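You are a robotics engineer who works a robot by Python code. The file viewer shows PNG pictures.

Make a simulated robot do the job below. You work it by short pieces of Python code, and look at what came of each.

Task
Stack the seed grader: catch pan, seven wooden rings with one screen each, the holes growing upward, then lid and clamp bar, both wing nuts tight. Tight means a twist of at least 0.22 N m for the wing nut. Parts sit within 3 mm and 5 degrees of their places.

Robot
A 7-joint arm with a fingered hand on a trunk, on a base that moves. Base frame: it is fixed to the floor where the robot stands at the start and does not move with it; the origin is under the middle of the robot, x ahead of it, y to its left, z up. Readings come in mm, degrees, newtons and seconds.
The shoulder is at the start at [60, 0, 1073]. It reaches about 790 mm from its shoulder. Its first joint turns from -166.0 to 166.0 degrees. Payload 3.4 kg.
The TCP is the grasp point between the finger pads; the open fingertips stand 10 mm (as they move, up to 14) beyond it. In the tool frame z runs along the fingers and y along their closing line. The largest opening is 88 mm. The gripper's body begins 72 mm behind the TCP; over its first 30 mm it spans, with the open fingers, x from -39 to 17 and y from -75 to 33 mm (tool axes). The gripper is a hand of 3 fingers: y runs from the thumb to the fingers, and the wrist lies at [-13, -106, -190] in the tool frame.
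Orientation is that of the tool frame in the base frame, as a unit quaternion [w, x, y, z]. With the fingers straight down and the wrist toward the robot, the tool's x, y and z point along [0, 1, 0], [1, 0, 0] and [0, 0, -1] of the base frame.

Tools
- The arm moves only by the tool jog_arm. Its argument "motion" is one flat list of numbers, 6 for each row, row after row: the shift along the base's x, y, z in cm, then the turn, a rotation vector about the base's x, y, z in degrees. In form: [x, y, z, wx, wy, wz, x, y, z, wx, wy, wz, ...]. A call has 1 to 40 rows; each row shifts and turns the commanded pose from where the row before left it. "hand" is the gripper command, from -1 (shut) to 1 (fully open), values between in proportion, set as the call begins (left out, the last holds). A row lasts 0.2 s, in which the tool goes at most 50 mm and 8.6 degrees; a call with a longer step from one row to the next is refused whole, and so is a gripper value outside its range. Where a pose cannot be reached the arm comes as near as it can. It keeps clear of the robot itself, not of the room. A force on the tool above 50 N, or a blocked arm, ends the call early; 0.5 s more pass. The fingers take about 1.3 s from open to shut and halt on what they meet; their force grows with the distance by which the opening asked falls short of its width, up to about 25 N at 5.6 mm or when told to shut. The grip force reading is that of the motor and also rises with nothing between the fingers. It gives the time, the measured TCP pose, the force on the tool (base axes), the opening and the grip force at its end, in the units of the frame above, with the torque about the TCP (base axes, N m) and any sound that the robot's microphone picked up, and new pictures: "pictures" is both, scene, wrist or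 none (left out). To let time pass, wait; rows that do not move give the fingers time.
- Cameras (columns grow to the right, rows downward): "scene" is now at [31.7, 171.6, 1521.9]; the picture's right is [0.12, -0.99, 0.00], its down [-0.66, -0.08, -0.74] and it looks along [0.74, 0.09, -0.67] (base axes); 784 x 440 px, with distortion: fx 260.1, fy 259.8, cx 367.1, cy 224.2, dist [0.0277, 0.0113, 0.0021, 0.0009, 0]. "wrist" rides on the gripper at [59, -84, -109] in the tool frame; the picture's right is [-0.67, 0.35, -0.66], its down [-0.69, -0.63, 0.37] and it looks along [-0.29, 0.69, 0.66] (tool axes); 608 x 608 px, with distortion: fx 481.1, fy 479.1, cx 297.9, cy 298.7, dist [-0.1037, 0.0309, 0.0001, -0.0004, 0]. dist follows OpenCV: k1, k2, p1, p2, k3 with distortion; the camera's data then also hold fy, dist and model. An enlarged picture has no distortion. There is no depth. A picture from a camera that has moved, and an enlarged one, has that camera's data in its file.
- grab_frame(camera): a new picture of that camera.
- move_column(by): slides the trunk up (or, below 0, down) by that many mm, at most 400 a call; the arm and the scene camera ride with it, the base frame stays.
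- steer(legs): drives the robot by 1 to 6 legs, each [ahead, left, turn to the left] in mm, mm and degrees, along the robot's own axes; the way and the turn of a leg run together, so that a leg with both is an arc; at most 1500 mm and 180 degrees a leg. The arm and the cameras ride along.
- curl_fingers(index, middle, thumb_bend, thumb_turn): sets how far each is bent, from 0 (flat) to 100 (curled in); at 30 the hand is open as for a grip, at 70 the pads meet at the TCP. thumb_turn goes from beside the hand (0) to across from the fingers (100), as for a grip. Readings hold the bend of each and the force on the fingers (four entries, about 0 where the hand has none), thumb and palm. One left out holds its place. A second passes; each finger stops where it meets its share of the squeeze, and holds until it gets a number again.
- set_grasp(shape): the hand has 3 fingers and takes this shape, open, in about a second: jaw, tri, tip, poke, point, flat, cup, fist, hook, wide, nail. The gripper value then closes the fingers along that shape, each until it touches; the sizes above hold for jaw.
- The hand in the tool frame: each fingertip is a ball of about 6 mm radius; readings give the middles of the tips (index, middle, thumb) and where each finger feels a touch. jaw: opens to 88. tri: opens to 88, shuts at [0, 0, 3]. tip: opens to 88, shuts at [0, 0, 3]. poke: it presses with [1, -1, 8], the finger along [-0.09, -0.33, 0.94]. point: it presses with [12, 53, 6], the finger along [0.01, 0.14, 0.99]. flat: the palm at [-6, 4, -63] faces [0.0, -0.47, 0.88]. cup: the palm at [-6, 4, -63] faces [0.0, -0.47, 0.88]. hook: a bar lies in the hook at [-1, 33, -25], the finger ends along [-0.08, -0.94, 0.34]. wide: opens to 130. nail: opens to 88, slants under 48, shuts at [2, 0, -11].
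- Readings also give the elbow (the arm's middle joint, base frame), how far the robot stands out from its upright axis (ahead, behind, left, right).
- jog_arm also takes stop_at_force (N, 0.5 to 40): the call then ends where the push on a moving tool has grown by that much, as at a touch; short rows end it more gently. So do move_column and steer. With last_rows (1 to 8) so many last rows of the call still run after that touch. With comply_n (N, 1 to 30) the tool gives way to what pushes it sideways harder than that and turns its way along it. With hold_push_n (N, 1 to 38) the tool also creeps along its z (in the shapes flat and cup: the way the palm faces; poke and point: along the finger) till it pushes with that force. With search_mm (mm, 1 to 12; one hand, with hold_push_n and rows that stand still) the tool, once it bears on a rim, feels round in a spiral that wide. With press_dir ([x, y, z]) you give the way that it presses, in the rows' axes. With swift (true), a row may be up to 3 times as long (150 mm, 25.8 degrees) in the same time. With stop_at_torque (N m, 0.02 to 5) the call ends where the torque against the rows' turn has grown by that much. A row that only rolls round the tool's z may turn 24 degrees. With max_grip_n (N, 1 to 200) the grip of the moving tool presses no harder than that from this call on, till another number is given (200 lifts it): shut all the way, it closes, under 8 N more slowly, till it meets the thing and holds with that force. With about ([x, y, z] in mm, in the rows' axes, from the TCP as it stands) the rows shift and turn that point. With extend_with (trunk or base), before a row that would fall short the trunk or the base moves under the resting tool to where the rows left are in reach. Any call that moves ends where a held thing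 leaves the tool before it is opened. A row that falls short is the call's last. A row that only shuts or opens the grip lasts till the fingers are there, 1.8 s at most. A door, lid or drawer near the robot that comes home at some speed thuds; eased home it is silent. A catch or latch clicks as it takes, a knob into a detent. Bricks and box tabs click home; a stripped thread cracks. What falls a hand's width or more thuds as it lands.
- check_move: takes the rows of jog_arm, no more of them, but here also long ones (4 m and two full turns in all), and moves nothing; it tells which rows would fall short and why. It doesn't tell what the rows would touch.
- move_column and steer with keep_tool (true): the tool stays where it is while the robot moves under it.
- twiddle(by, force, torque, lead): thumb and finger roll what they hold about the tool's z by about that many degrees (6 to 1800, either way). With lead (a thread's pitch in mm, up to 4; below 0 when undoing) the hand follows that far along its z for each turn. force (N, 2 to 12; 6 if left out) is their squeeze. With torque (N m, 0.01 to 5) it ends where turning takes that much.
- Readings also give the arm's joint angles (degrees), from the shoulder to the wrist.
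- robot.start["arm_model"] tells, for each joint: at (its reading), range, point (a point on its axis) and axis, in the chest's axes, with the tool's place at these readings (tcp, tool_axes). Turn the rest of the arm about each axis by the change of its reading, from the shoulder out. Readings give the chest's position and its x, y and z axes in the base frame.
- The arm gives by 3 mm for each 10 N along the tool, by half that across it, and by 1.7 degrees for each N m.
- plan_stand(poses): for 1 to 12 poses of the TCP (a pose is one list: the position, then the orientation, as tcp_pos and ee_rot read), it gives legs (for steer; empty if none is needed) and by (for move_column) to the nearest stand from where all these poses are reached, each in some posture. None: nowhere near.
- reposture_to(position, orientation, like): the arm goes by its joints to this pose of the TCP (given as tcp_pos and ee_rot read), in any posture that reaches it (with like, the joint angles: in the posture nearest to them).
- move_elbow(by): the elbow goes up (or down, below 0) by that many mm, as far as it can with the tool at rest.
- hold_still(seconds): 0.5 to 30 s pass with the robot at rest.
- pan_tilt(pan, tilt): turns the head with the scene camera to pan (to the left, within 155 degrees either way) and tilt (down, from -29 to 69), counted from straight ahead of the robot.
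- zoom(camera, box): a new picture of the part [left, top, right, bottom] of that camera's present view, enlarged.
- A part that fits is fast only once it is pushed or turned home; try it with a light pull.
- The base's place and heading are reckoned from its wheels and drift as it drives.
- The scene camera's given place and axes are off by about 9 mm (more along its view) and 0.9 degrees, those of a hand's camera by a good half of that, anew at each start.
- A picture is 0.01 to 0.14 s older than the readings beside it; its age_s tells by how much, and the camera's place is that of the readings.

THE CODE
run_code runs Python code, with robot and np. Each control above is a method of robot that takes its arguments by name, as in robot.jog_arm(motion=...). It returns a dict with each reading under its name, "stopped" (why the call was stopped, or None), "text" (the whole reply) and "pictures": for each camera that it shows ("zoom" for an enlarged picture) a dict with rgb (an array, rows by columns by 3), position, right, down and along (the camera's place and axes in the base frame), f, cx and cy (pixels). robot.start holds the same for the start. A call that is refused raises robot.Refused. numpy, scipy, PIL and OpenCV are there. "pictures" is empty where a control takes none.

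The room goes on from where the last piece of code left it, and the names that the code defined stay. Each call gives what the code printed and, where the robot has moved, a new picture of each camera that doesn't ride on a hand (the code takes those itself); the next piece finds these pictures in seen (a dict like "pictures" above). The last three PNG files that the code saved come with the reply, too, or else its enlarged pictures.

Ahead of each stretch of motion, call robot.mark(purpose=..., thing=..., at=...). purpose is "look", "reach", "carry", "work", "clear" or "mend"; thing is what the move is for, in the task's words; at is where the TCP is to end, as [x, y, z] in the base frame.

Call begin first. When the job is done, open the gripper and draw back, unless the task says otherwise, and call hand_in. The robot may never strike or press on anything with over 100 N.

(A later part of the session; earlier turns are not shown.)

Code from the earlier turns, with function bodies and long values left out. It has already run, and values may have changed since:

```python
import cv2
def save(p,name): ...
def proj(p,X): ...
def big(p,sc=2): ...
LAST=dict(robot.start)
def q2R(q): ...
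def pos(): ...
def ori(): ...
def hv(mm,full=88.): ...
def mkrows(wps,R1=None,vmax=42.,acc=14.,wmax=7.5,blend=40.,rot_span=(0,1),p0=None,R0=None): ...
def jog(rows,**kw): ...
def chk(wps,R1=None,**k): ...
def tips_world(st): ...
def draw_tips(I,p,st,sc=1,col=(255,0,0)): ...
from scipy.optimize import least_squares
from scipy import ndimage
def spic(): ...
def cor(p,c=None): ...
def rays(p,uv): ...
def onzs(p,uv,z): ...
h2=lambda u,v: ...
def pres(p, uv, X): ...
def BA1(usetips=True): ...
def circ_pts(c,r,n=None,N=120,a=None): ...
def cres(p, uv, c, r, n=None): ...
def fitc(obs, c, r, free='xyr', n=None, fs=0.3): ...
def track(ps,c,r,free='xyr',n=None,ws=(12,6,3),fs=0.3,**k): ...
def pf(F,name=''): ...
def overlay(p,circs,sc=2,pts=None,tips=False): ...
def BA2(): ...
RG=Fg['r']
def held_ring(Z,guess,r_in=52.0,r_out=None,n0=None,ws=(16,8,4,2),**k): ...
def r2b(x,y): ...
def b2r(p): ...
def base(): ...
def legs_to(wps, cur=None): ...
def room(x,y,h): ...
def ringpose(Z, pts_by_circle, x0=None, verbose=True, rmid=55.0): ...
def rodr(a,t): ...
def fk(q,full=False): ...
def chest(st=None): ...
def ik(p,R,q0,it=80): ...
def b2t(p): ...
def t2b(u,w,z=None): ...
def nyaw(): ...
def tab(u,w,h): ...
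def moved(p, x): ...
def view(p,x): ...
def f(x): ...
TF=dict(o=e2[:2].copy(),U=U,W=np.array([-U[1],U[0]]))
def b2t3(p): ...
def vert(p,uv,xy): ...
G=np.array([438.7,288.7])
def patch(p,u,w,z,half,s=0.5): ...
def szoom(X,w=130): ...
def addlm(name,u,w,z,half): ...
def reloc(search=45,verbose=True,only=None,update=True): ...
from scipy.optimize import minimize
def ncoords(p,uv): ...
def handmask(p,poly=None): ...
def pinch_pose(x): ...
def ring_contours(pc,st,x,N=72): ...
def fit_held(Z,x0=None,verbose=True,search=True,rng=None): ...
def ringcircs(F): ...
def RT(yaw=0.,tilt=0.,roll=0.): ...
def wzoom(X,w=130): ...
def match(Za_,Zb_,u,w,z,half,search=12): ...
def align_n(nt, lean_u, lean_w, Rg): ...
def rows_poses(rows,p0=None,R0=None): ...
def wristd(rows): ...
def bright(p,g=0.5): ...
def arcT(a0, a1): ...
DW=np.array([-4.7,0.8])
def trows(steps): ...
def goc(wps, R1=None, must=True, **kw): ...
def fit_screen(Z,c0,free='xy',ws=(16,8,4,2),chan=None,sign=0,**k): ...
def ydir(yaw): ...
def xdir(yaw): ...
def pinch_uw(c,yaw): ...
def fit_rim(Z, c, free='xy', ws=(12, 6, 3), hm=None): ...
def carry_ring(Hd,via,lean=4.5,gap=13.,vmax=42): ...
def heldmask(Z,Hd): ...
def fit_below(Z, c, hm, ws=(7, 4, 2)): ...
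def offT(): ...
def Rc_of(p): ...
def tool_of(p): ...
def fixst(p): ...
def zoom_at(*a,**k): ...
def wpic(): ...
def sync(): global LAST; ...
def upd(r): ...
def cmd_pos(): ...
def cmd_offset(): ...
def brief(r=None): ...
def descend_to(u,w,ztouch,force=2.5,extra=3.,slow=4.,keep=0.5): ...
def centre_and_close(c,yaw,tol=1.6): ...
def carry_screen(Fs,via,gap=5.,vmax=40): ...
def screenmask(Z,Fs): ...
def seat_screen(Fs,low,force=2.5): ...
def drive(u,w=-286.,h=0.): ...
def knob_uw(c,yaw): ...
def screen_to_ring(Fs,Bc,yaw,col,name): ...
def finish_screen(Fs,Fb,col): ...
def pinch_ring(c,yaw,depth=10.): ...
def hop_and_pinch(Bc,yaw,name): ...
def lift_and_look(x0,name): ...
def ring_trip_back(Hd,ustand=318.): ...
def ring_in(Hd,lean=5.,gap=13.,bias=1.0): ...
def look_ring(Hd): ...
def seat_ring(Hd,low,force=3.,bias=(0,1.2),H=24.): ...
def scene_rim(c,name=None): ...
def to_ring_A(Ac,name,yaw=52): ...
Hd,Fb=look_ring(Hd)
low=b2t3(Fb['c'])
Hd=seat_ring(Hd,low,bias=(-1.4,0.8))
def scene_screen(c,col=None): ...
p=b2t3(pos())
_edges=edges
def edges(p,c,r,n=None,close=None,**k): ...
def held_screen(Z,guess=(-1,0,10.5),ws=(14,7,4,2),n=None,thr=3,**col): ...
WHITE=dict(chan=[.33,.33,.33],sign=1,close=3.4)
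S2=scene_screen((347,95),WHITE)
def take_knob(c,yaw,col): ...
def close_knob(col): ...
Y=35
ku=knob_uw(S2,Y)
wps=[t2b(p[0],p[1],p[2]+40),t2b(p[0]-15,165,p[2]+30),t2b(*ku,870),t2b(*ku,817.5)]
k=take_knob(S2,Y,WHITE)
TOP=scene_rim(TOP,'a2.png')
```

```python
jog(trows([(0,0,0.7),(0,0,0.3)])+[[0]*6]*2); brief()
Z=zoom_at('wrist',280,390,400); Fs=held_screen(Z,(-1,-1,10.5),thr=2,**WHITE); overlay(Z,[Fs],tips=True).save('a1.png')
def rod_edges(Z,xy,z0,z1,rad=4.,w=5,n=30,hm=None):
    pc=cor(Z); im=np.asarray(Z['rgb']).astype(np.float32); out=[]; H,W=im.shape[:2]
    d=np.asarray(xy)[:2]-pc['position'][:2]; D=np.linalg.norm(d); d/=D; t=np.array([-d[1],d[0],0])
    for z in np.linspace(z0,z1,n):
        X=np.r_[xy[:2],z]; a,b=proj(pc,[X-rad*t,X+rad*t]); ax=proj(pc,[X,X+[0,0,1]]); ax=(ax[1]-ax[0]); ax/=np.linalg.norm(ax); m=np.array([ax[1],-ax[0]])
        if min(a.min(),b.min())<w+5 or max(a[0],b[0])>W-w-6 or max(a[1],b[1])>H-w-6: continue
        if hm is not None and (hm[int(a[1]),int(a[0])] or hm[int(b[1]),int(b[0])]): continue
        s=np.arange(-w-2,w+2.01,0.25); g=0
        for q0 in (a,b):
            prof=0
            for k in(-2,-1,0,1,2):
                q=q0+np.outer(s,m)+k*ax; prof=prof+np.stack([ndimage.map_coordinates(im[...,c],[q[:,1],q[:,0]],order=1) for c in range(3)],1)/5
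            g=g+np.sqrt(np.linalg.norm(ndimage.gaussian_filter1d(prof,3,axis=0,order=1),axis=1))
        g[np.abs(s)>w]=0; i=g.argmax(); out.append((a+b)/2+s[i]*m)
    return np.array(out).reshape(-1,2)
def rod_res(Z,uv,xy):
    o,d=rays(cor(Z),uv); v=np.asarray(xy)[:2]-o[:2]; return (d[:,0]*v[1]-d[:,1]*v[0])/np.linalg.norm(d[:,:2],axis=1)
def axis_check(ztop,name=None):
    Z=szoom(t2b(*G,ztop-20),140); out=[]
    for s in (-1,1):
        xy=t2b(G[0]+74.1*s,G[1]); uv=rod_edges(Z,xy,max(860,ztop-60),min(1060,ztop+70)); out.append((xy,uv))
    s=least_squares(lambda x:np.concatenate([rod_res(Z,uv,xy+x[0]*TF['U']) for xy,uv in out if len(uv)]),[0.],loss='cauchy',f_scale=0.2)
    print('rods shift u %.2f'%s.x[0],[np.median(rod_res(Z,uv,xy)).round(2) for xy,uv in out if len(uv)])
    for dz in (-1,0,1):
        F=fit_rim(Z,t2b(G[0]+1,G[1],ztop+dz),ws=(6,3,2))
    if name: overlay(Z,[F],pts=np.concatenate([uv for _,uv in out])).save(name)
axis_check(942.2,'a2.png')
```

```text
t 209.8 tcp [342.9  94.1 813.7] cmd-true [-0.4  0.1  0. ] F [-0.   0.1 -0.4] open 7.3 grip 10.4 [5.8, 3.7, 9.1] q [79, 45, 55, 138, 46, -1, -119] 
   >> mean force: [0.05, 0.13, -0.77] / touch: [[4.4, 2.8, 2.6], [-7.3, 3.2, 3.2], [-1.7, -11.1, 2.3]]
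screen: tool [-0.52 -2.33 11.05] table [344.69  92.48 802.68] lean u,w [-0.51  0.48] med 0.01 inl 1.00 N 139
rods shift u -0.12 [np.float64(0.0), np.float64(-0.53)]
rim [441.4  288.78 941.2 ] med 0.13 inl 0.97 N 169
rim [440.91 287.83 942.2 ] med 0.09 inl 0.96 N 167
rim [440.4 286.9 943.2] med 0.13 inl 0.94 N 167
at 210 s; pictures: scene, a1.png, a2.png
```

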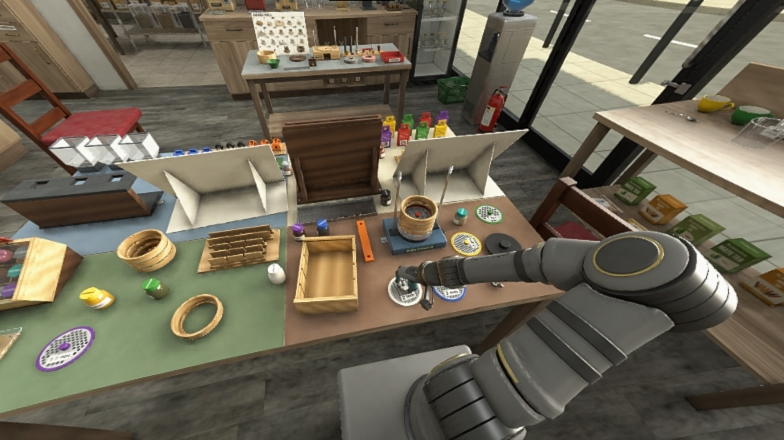

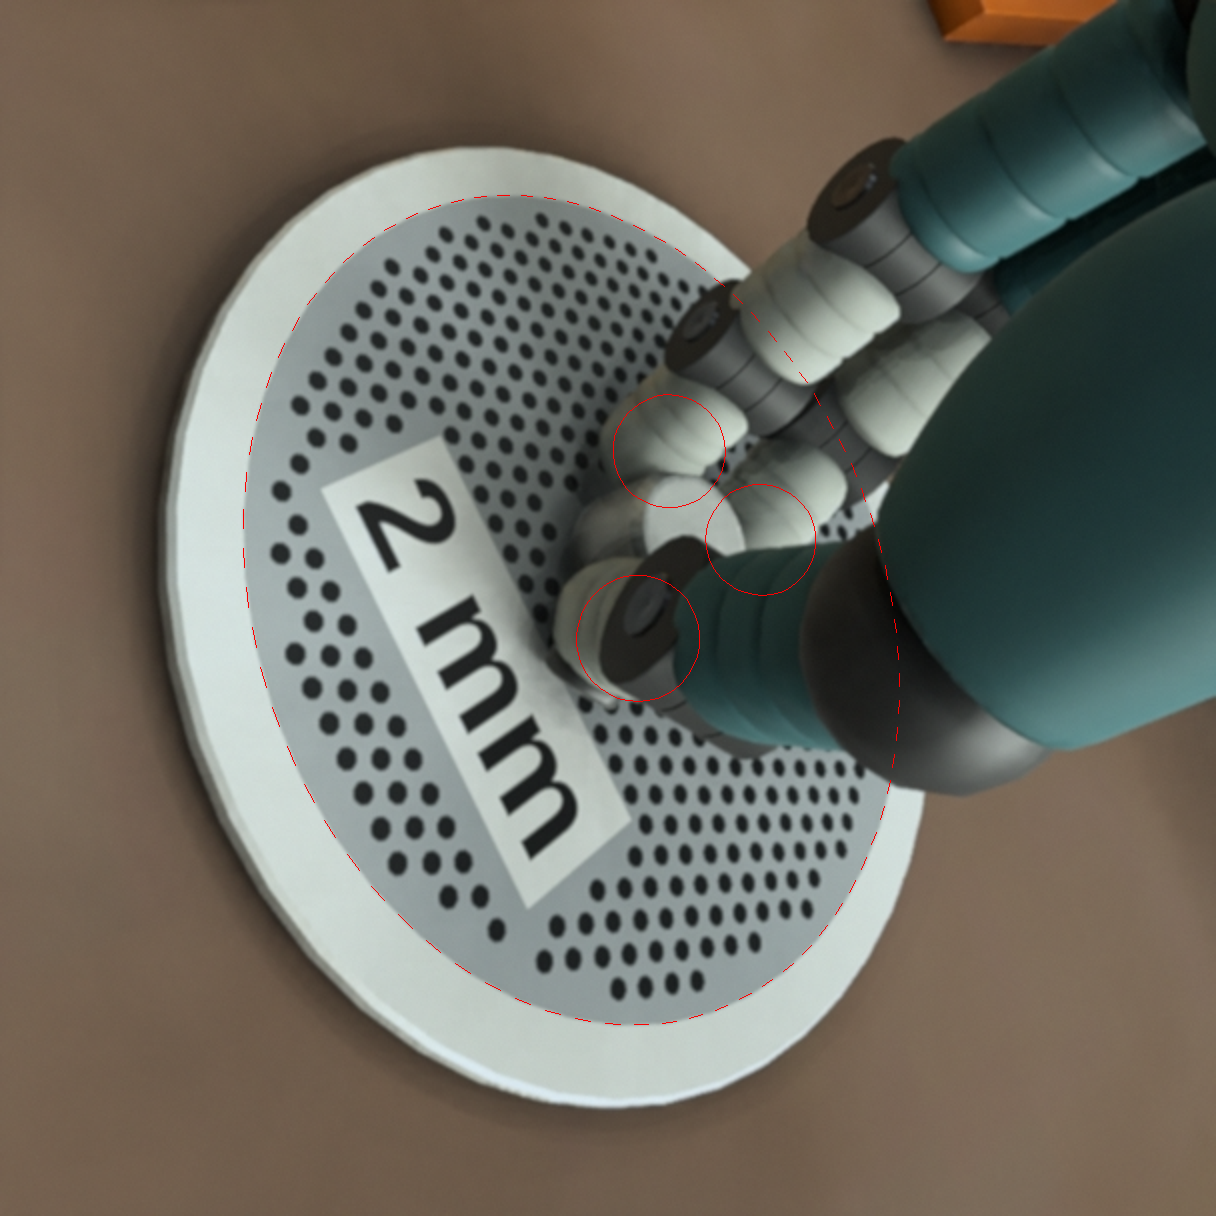

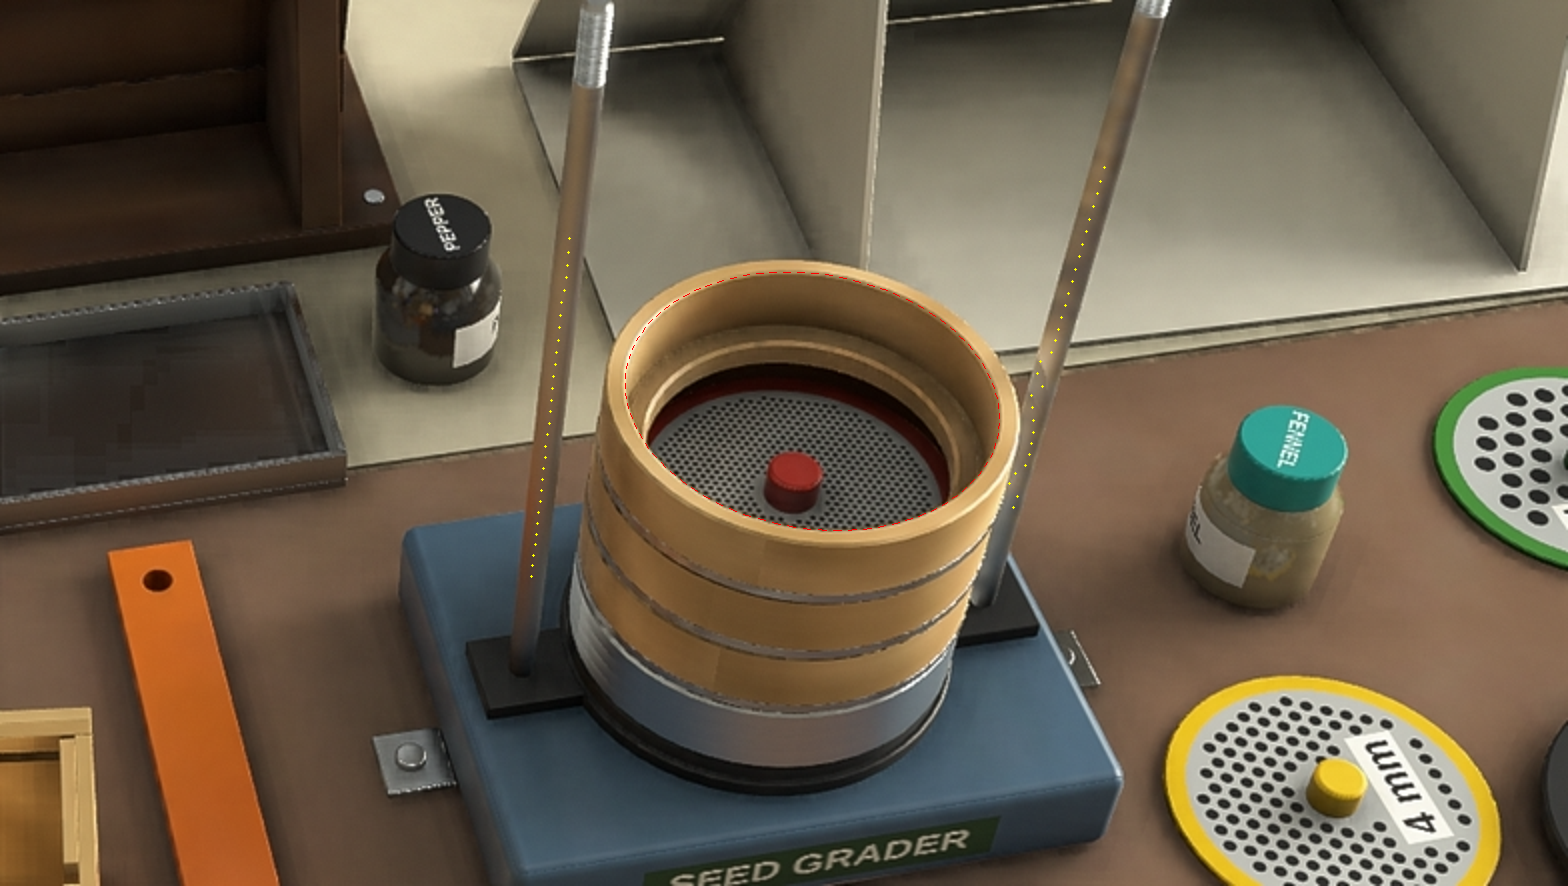

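```python
TOP=np.array([436.0,288.9,942.2])
robot.mark(purpose='carry',thing='2 mm screen',at=[float(x) for x in t2b(TOP[0],TOP[1],935)])
p=b2t3(pos())
carry_screen(Fs,lambda zc:[(p[0]+3,p[1]+3,860)]); brief()
def look_screen(Fs,col):
    Z=zoom_at('wrist',240,400,420); F=held_screen(Z,Fs['tool'],thr=2,**col)
    Fb=fit_rim(Z,t2b(*TOP),ws=(8,4,2),hm=screenmask(Z,F)); overlay(Z,[F,Fb,(Fb['c'],57.8)],pts=Fb['pts']).save('a1.png'); return F,Fb
Fs,Fb=look_screen(Fs,WHITE)
```

```text
rod clearance 17.2
t 212.7 tcp [431.7 270.6 971.4] cmd-true [ 0.9 -0.4 -0.3] F [ 0.4 -1.2  0. ] open 0.0 grip 14.5 [0.0, 2.1, 0.0] q [33, 24, 17, 101, 14, 21, -32] | stopped
   >> touch: [-, [-11.9, 15.1, -3.3], -] / stopped in row 13: the held thing left the tool; the commanded pose is now the measured one
screen: tool [ 1.26 -4.37  5.91] table [430.41 266.38 965.25] lean u,w [-0.64 -1.02] med 0.16 inl 1.00 N 22
rim [436.87 292.58 942.2 ] med 0.19 inl 0.90 N 10
at 213 s; pictures: scene, a1.png
```

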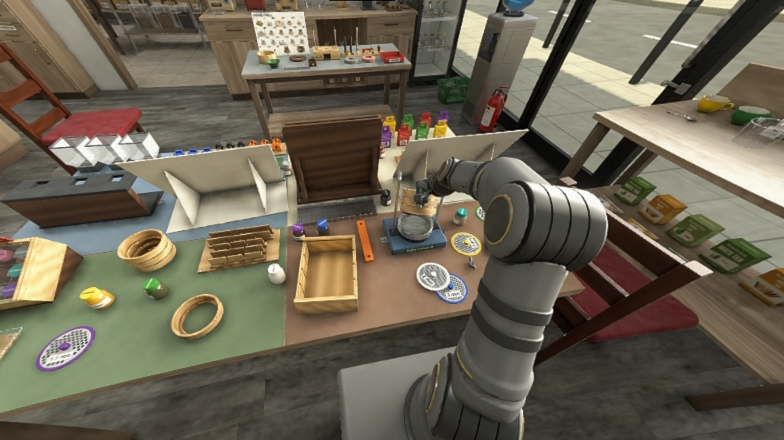

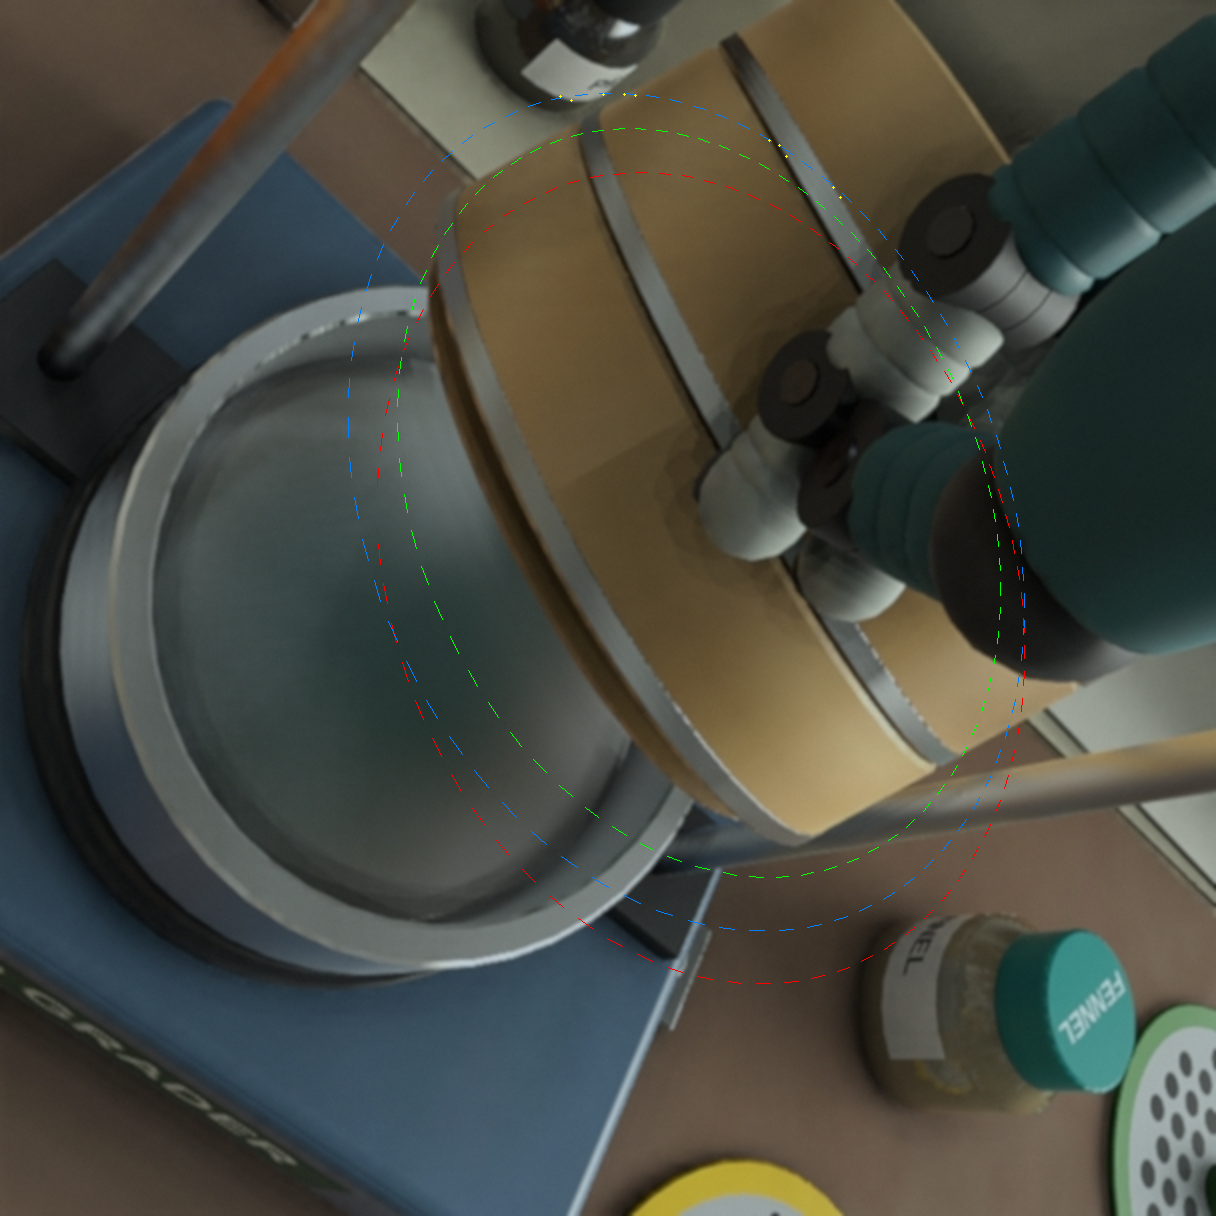

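```python
print(LAST['text'])
Zm=szoom(t2b(440,310,920),130); big(Zm).save('a1.png')
Wm=wpic(); big(Wm).save('a2.png')
Zm2=szoom(t2b(440,110,805),130); save(Zm2,'a3.png')
```

```text
time_s: 212.7
tcp_pos: [1275.3, -313.2, 972.2]
ee_rot: [-0.004, -0.372, 0.928, 0.006]
contact_force: [1.1, -0.6, 0.0]
torque: [0.08, -0.02, 0.0]
grip_width: 0.0
grasp_force: 14.5
shape: wide
bend: [74.0, 74.0, 74.0, 100.0]
finger forces: [0.0, 2.1, 0.1, 0.0, 0.0, 0.1]
fingertips: [[6.3, -6.2, -1.6], [-9.4, -3.0, 0.2], [-0.1, 3.9, -3.0]]
touch: [-, [-11.9, 15.1, -3.3], -]
joint angles: [32.6, 23.7, 17.4, 100.7, 14.5, 21.4, -31.8]
elbow: [1499.4, -625.6, 1300.1]
joints allow a turn about the tool's z of: [140.0, -90.0]
trunk travel left (down, up): [-549.0, 41.0]
robot x, y, heading: [1570.4, -799.7, 132.4]
stands out: [593.0, 276.0, 269.0, 267.0]
chest position: [1571.9, -801.5, 1075.3]
chest axes: [[-0.677, 0.7359, 0.001], [-0.7359, -0.677, -0.0005], [0.0004, -0.0011, 1.0]]
head pan, tilt: [-9.9, 47.9]
stopped in row 13: the held thing left the tool; the commanded pose is now the measured one
at 213 s; pictures: a1.png, a2.png, a3.png
```

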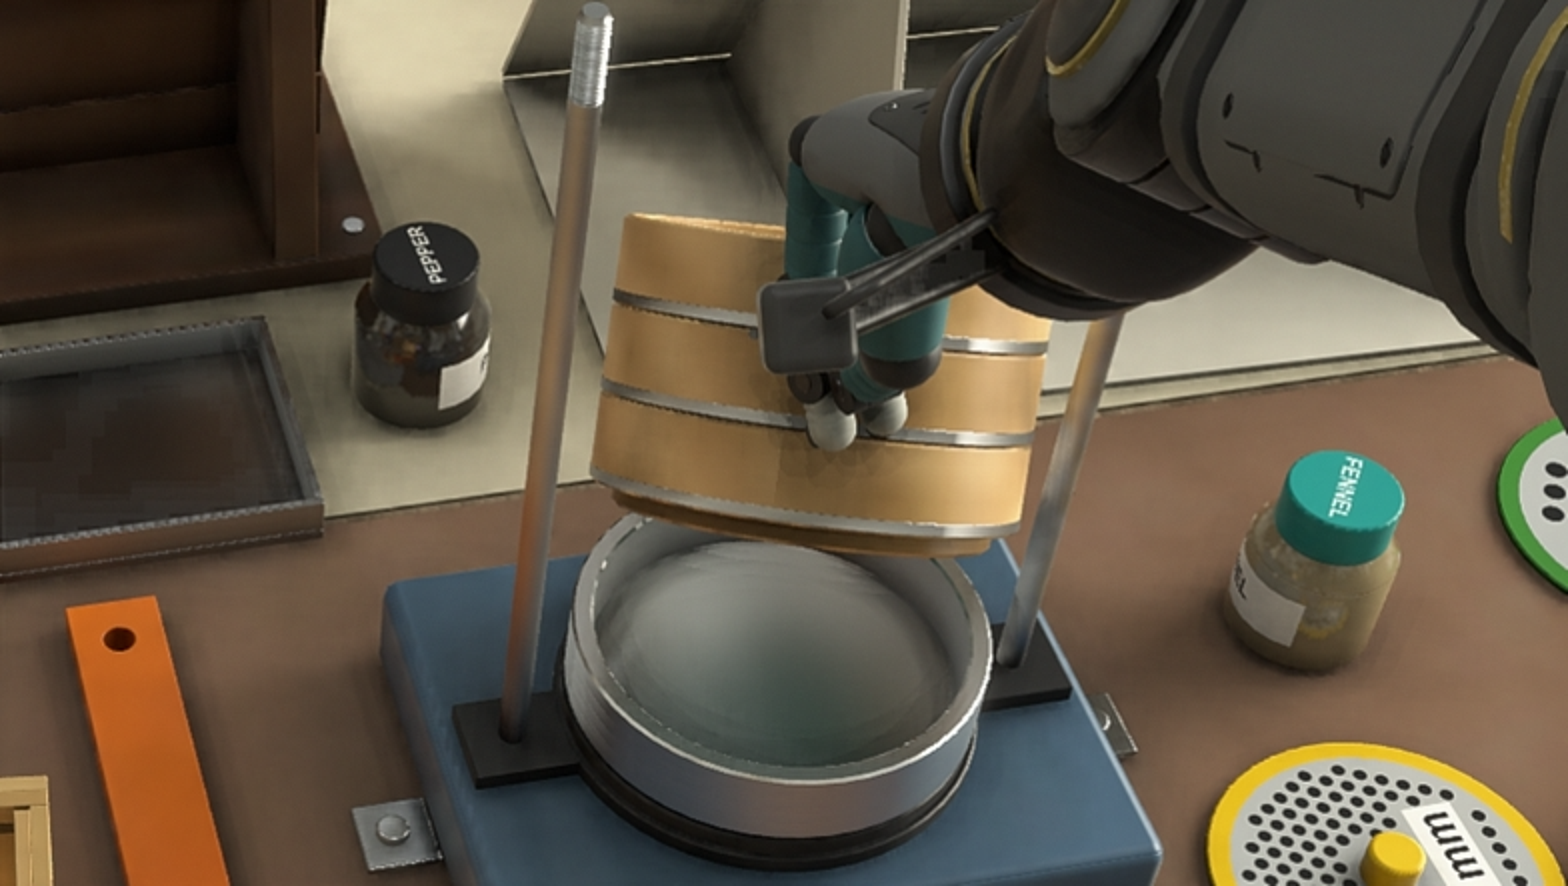

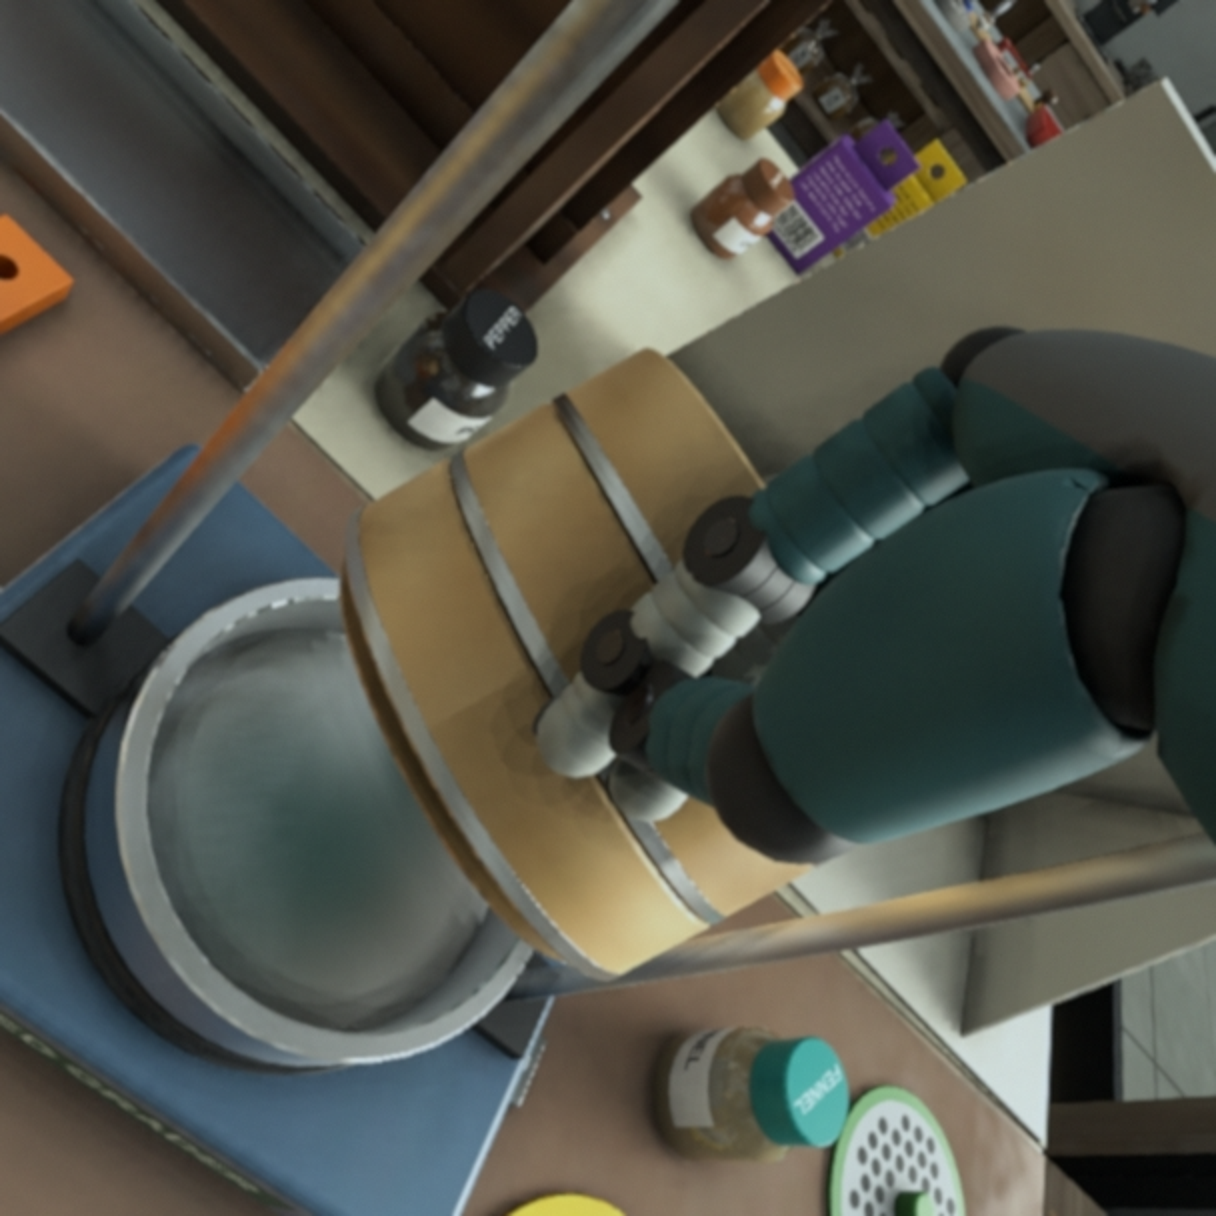

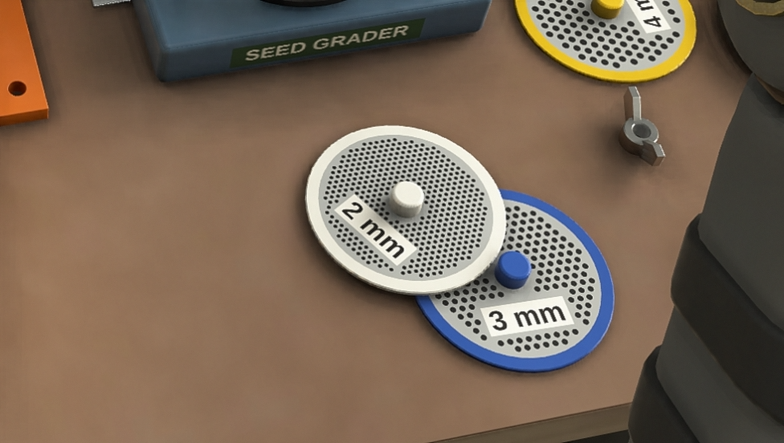

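```python
sc_pts={0:[(592,478),(700,505),(800,524),(900,535),(1015,533)],24:[(603,390),(700,415),(790,431),(920,444),(1030,445)],48:[(615,303),(700,320),(750,328),(960,350),(1045,354)],72:[(632,213),(700,216),(780,226)]}
wr_pts={0:[(345,560),(352,620),(400,740),(470,850),(540,935),(600,976)],24:[(451,470),(470,540),(510,625),(550,695),(650,850),(700,915)],48:[(556,405),(590,470),(650,575)],72:[(665,360),(700,405),(750,475)]}
def cs_(p):
    q=dict(cor(p))
    if p['cam']=='scene': q['position']=q['position']+np.r_[DW[0]*TF['U']+DW[1]*TF['W'],0]
    return q
def stackres(x):
    c=t2b(*x[:3]); th,az=np.radians(x[3:5]); d=np.sin(az)*TF['U']+np.cos(az)*TF['W']; n=np.r_[np.sin(th)*d,np.cos(th)]; out=[]
    for P_,pts in ((Zm,sc_pts),(Wm,wr_pts)):
        pc=cs_(P_)
        for h,uv in pts.items():
            uv=np.array([h2(*u) for u in uv]); C=circ_pts(c+n*h,58,n,N=1440); e=C-(c+n*h); vis=((pc['position']-C)*e).sum(1)>-300
            q=proj(pc,C[vis]); D=np.linalg.norm(uv[:,None]-q[None],axis=2).min(1); out+=list(D/pc['f']*np.linalg.norm(c-pc['position']))
    return np.array(out)
s=least_squares(stackres,[436,303,908,41,10],loss='soft_l1',diff_step=None,x_scale=1.,jac='3-point'); s=minimize(lambda x:(stackres(x)**2).sum(),s.x,method='Nelder-Mead',options=dict(xatol=.02,fatol=.01,maxfev=2000)); x=s.x
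print(x,np.sqrt(s.fun/len(stackres(x))))
th,az=np.radians(x[3:5]); d3=np.array([np.sin(az),np.cos(az),0]); n3=np.sin(th)*d3+np.cos(th)*np.array([0,0,1.]); e3=np.cos(th)*d3-np.sin(th)*np.array([0,0,1.])
PIV=x[:3]+58*e3; print('lowest flange point',PIV,'centre when laid down',PIV-58*d3)
n=np.r_[n3[0]*TF['U']+n3[1]*TF['W'],n3[2]]; c=t2b(*x[:3])
Fpan=track([Wm],t2b(434,290,870.4),52.0,free='xy',ws=(6,3),arc=arcT(150,330)); print('pan',b2t3(Fpan['c']))
overlay(Wm,[dict(c=c+n*h,r=58,n=n) for h in(0,24,48,72)]+[Fpan]).save('a1.png')
```

```text
[440.74 305.15 902.6   37.94  21.46] 1.1623758680810554
lowest flange point [457.48 347.72 866.94] centre when laid down [436.26 293.74 866.94]
pan [435.13 290.5  870.4 ]
at 213 s; pictures: a1.png
```

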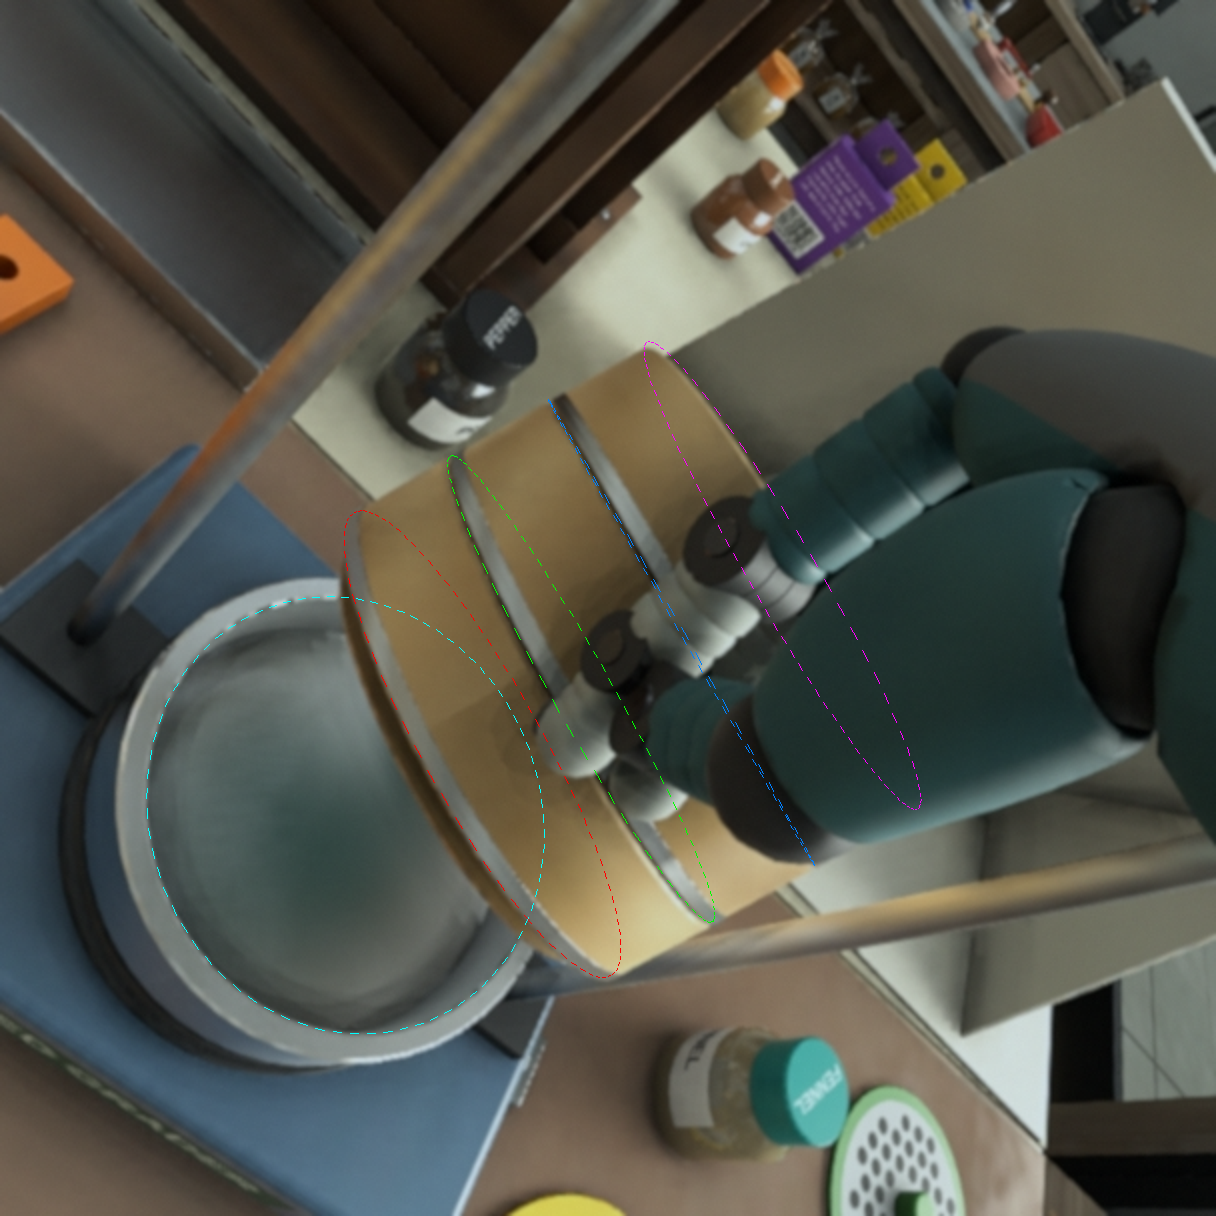

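```python
robot.mark(purpose='mend',thing='the three tipped wooden rings',at=[float(x) for x in t2b(408,200,910)])
p0=b2t3(pos()); azr=np.radians(17); dd=np.array([np.sin(azr),np.cos(azr)])
def arcpt(th):
    a=np.radians(28.5+th); s_=-139.6*np.cos(a)+139.6*np.cos(np.radians(66.5)); z=139.6*(np.sin(a)-np.sin(np.radians(66.5)))
    return np.r_[p0[:2]+dd*s_,p0[2]+z]
ths=[38,37,35.5,33.5,31,28.5,26,23.5,21.5,20,19]
P_=np.array([arcpt(t) for t in ths]); print(P_[-1],arcpt(0))
rows=np.array(trows(np.diff(P_,axis=0))); rows[:,5]=-0.8
jog(rows); brief()
Zm=szoom(t2b(440,310,920),130); big(Zm).save('a1.png'); Wm=wpic(); save(Wm,'a2.png')
```

```text
[420.44 233.63 946.27] [412.14 206.5  909.96]
t 215.3 tcp [420.3 235.  947.8] cmd-true [ 0.9 -1.5 -1.8] F [-0.7 -1.8  1.2] open 0.0 grip 14.1 [0.1, 1.8, 0.0] q [26, 18, 11, 114, 13, 12, -21] 
   >> touch: [-, [-9.1, 29.5, -23.1], -]
at 215 s; pictures: scene, a1.png, a2.png
```

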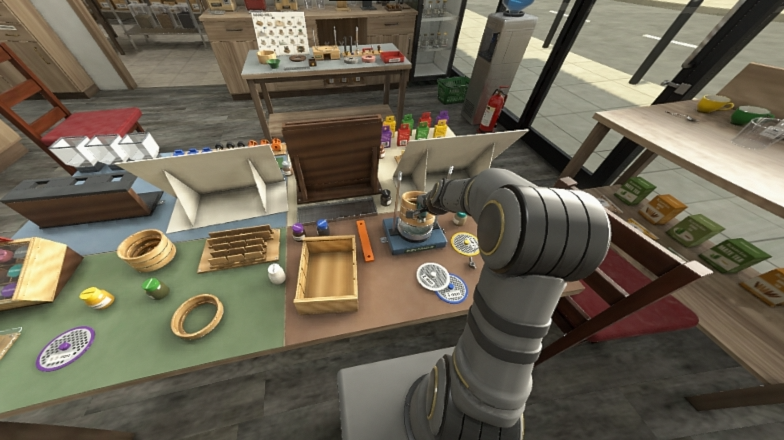

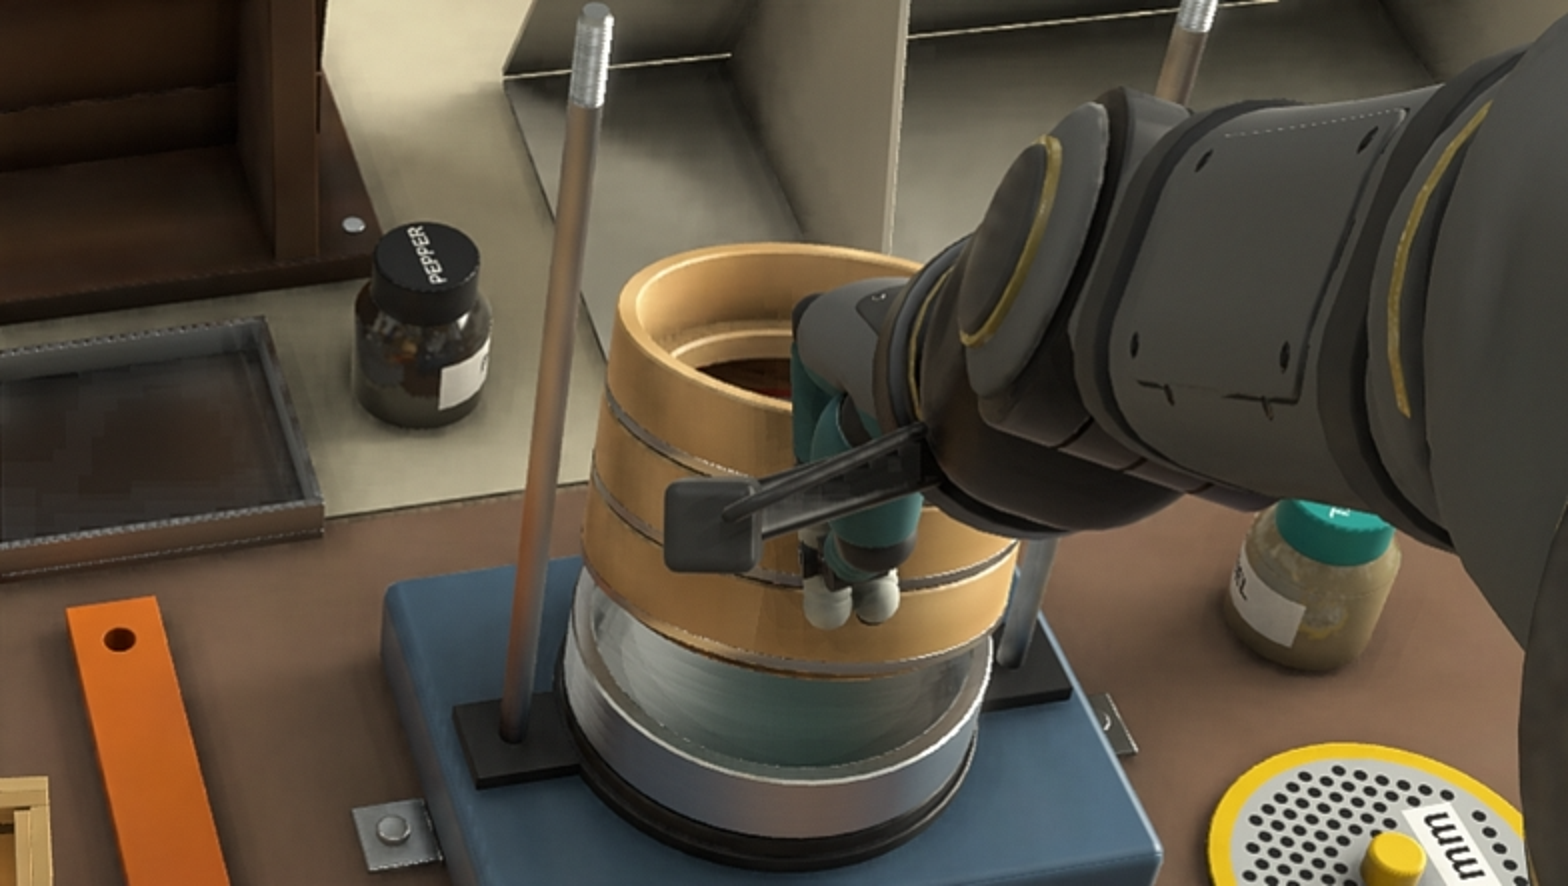

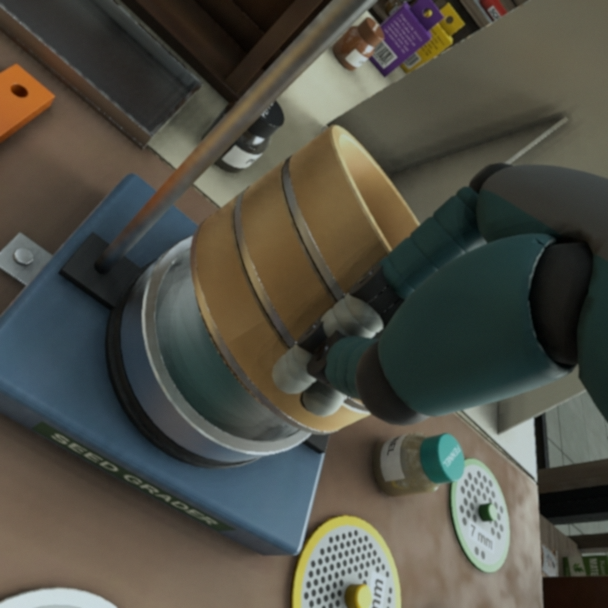

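```python
ths=[19,18,16.5,14.5,12.5,10.5,8.5,7,5.5,4,2.8,1.6,0.4,-0.8,-2]
P_=np.array([arcpt(t) for t in ths]); P_[:,2]+=np.linspace(0,2,len(ths))
P_=np.r_[P_,[P_[-1]+[-0.6,-2.5,0],P_[-1]+[-1.5,-6,1],P_[-1]+[-3,-12,4],P_[-1]+[-4,-18,8]]]
rows=np.array(trows(np.diff(P_,axis=0))); rows[:6,5]=-0.6
jog(rows); brief()
Zm=szoom(t2b(440,290,900),130); big(Zm).save('a1.png'); Wm=zoom_at('wrist',330,290,440); big(Wm).save('a2.png')
```

```text
t 219.3 tcp [408.  187.7 913.9] cmd-true [ 0.3 -1.7  1.5] F [-0.   0.6 -0.9] open 0.0 grip 14.2 [0.0, 0.0, 0.1] q [28, 14, 14, 128, 13, 2, -18]
at 219 s; pictures: scene, a1.png, a2.png
```

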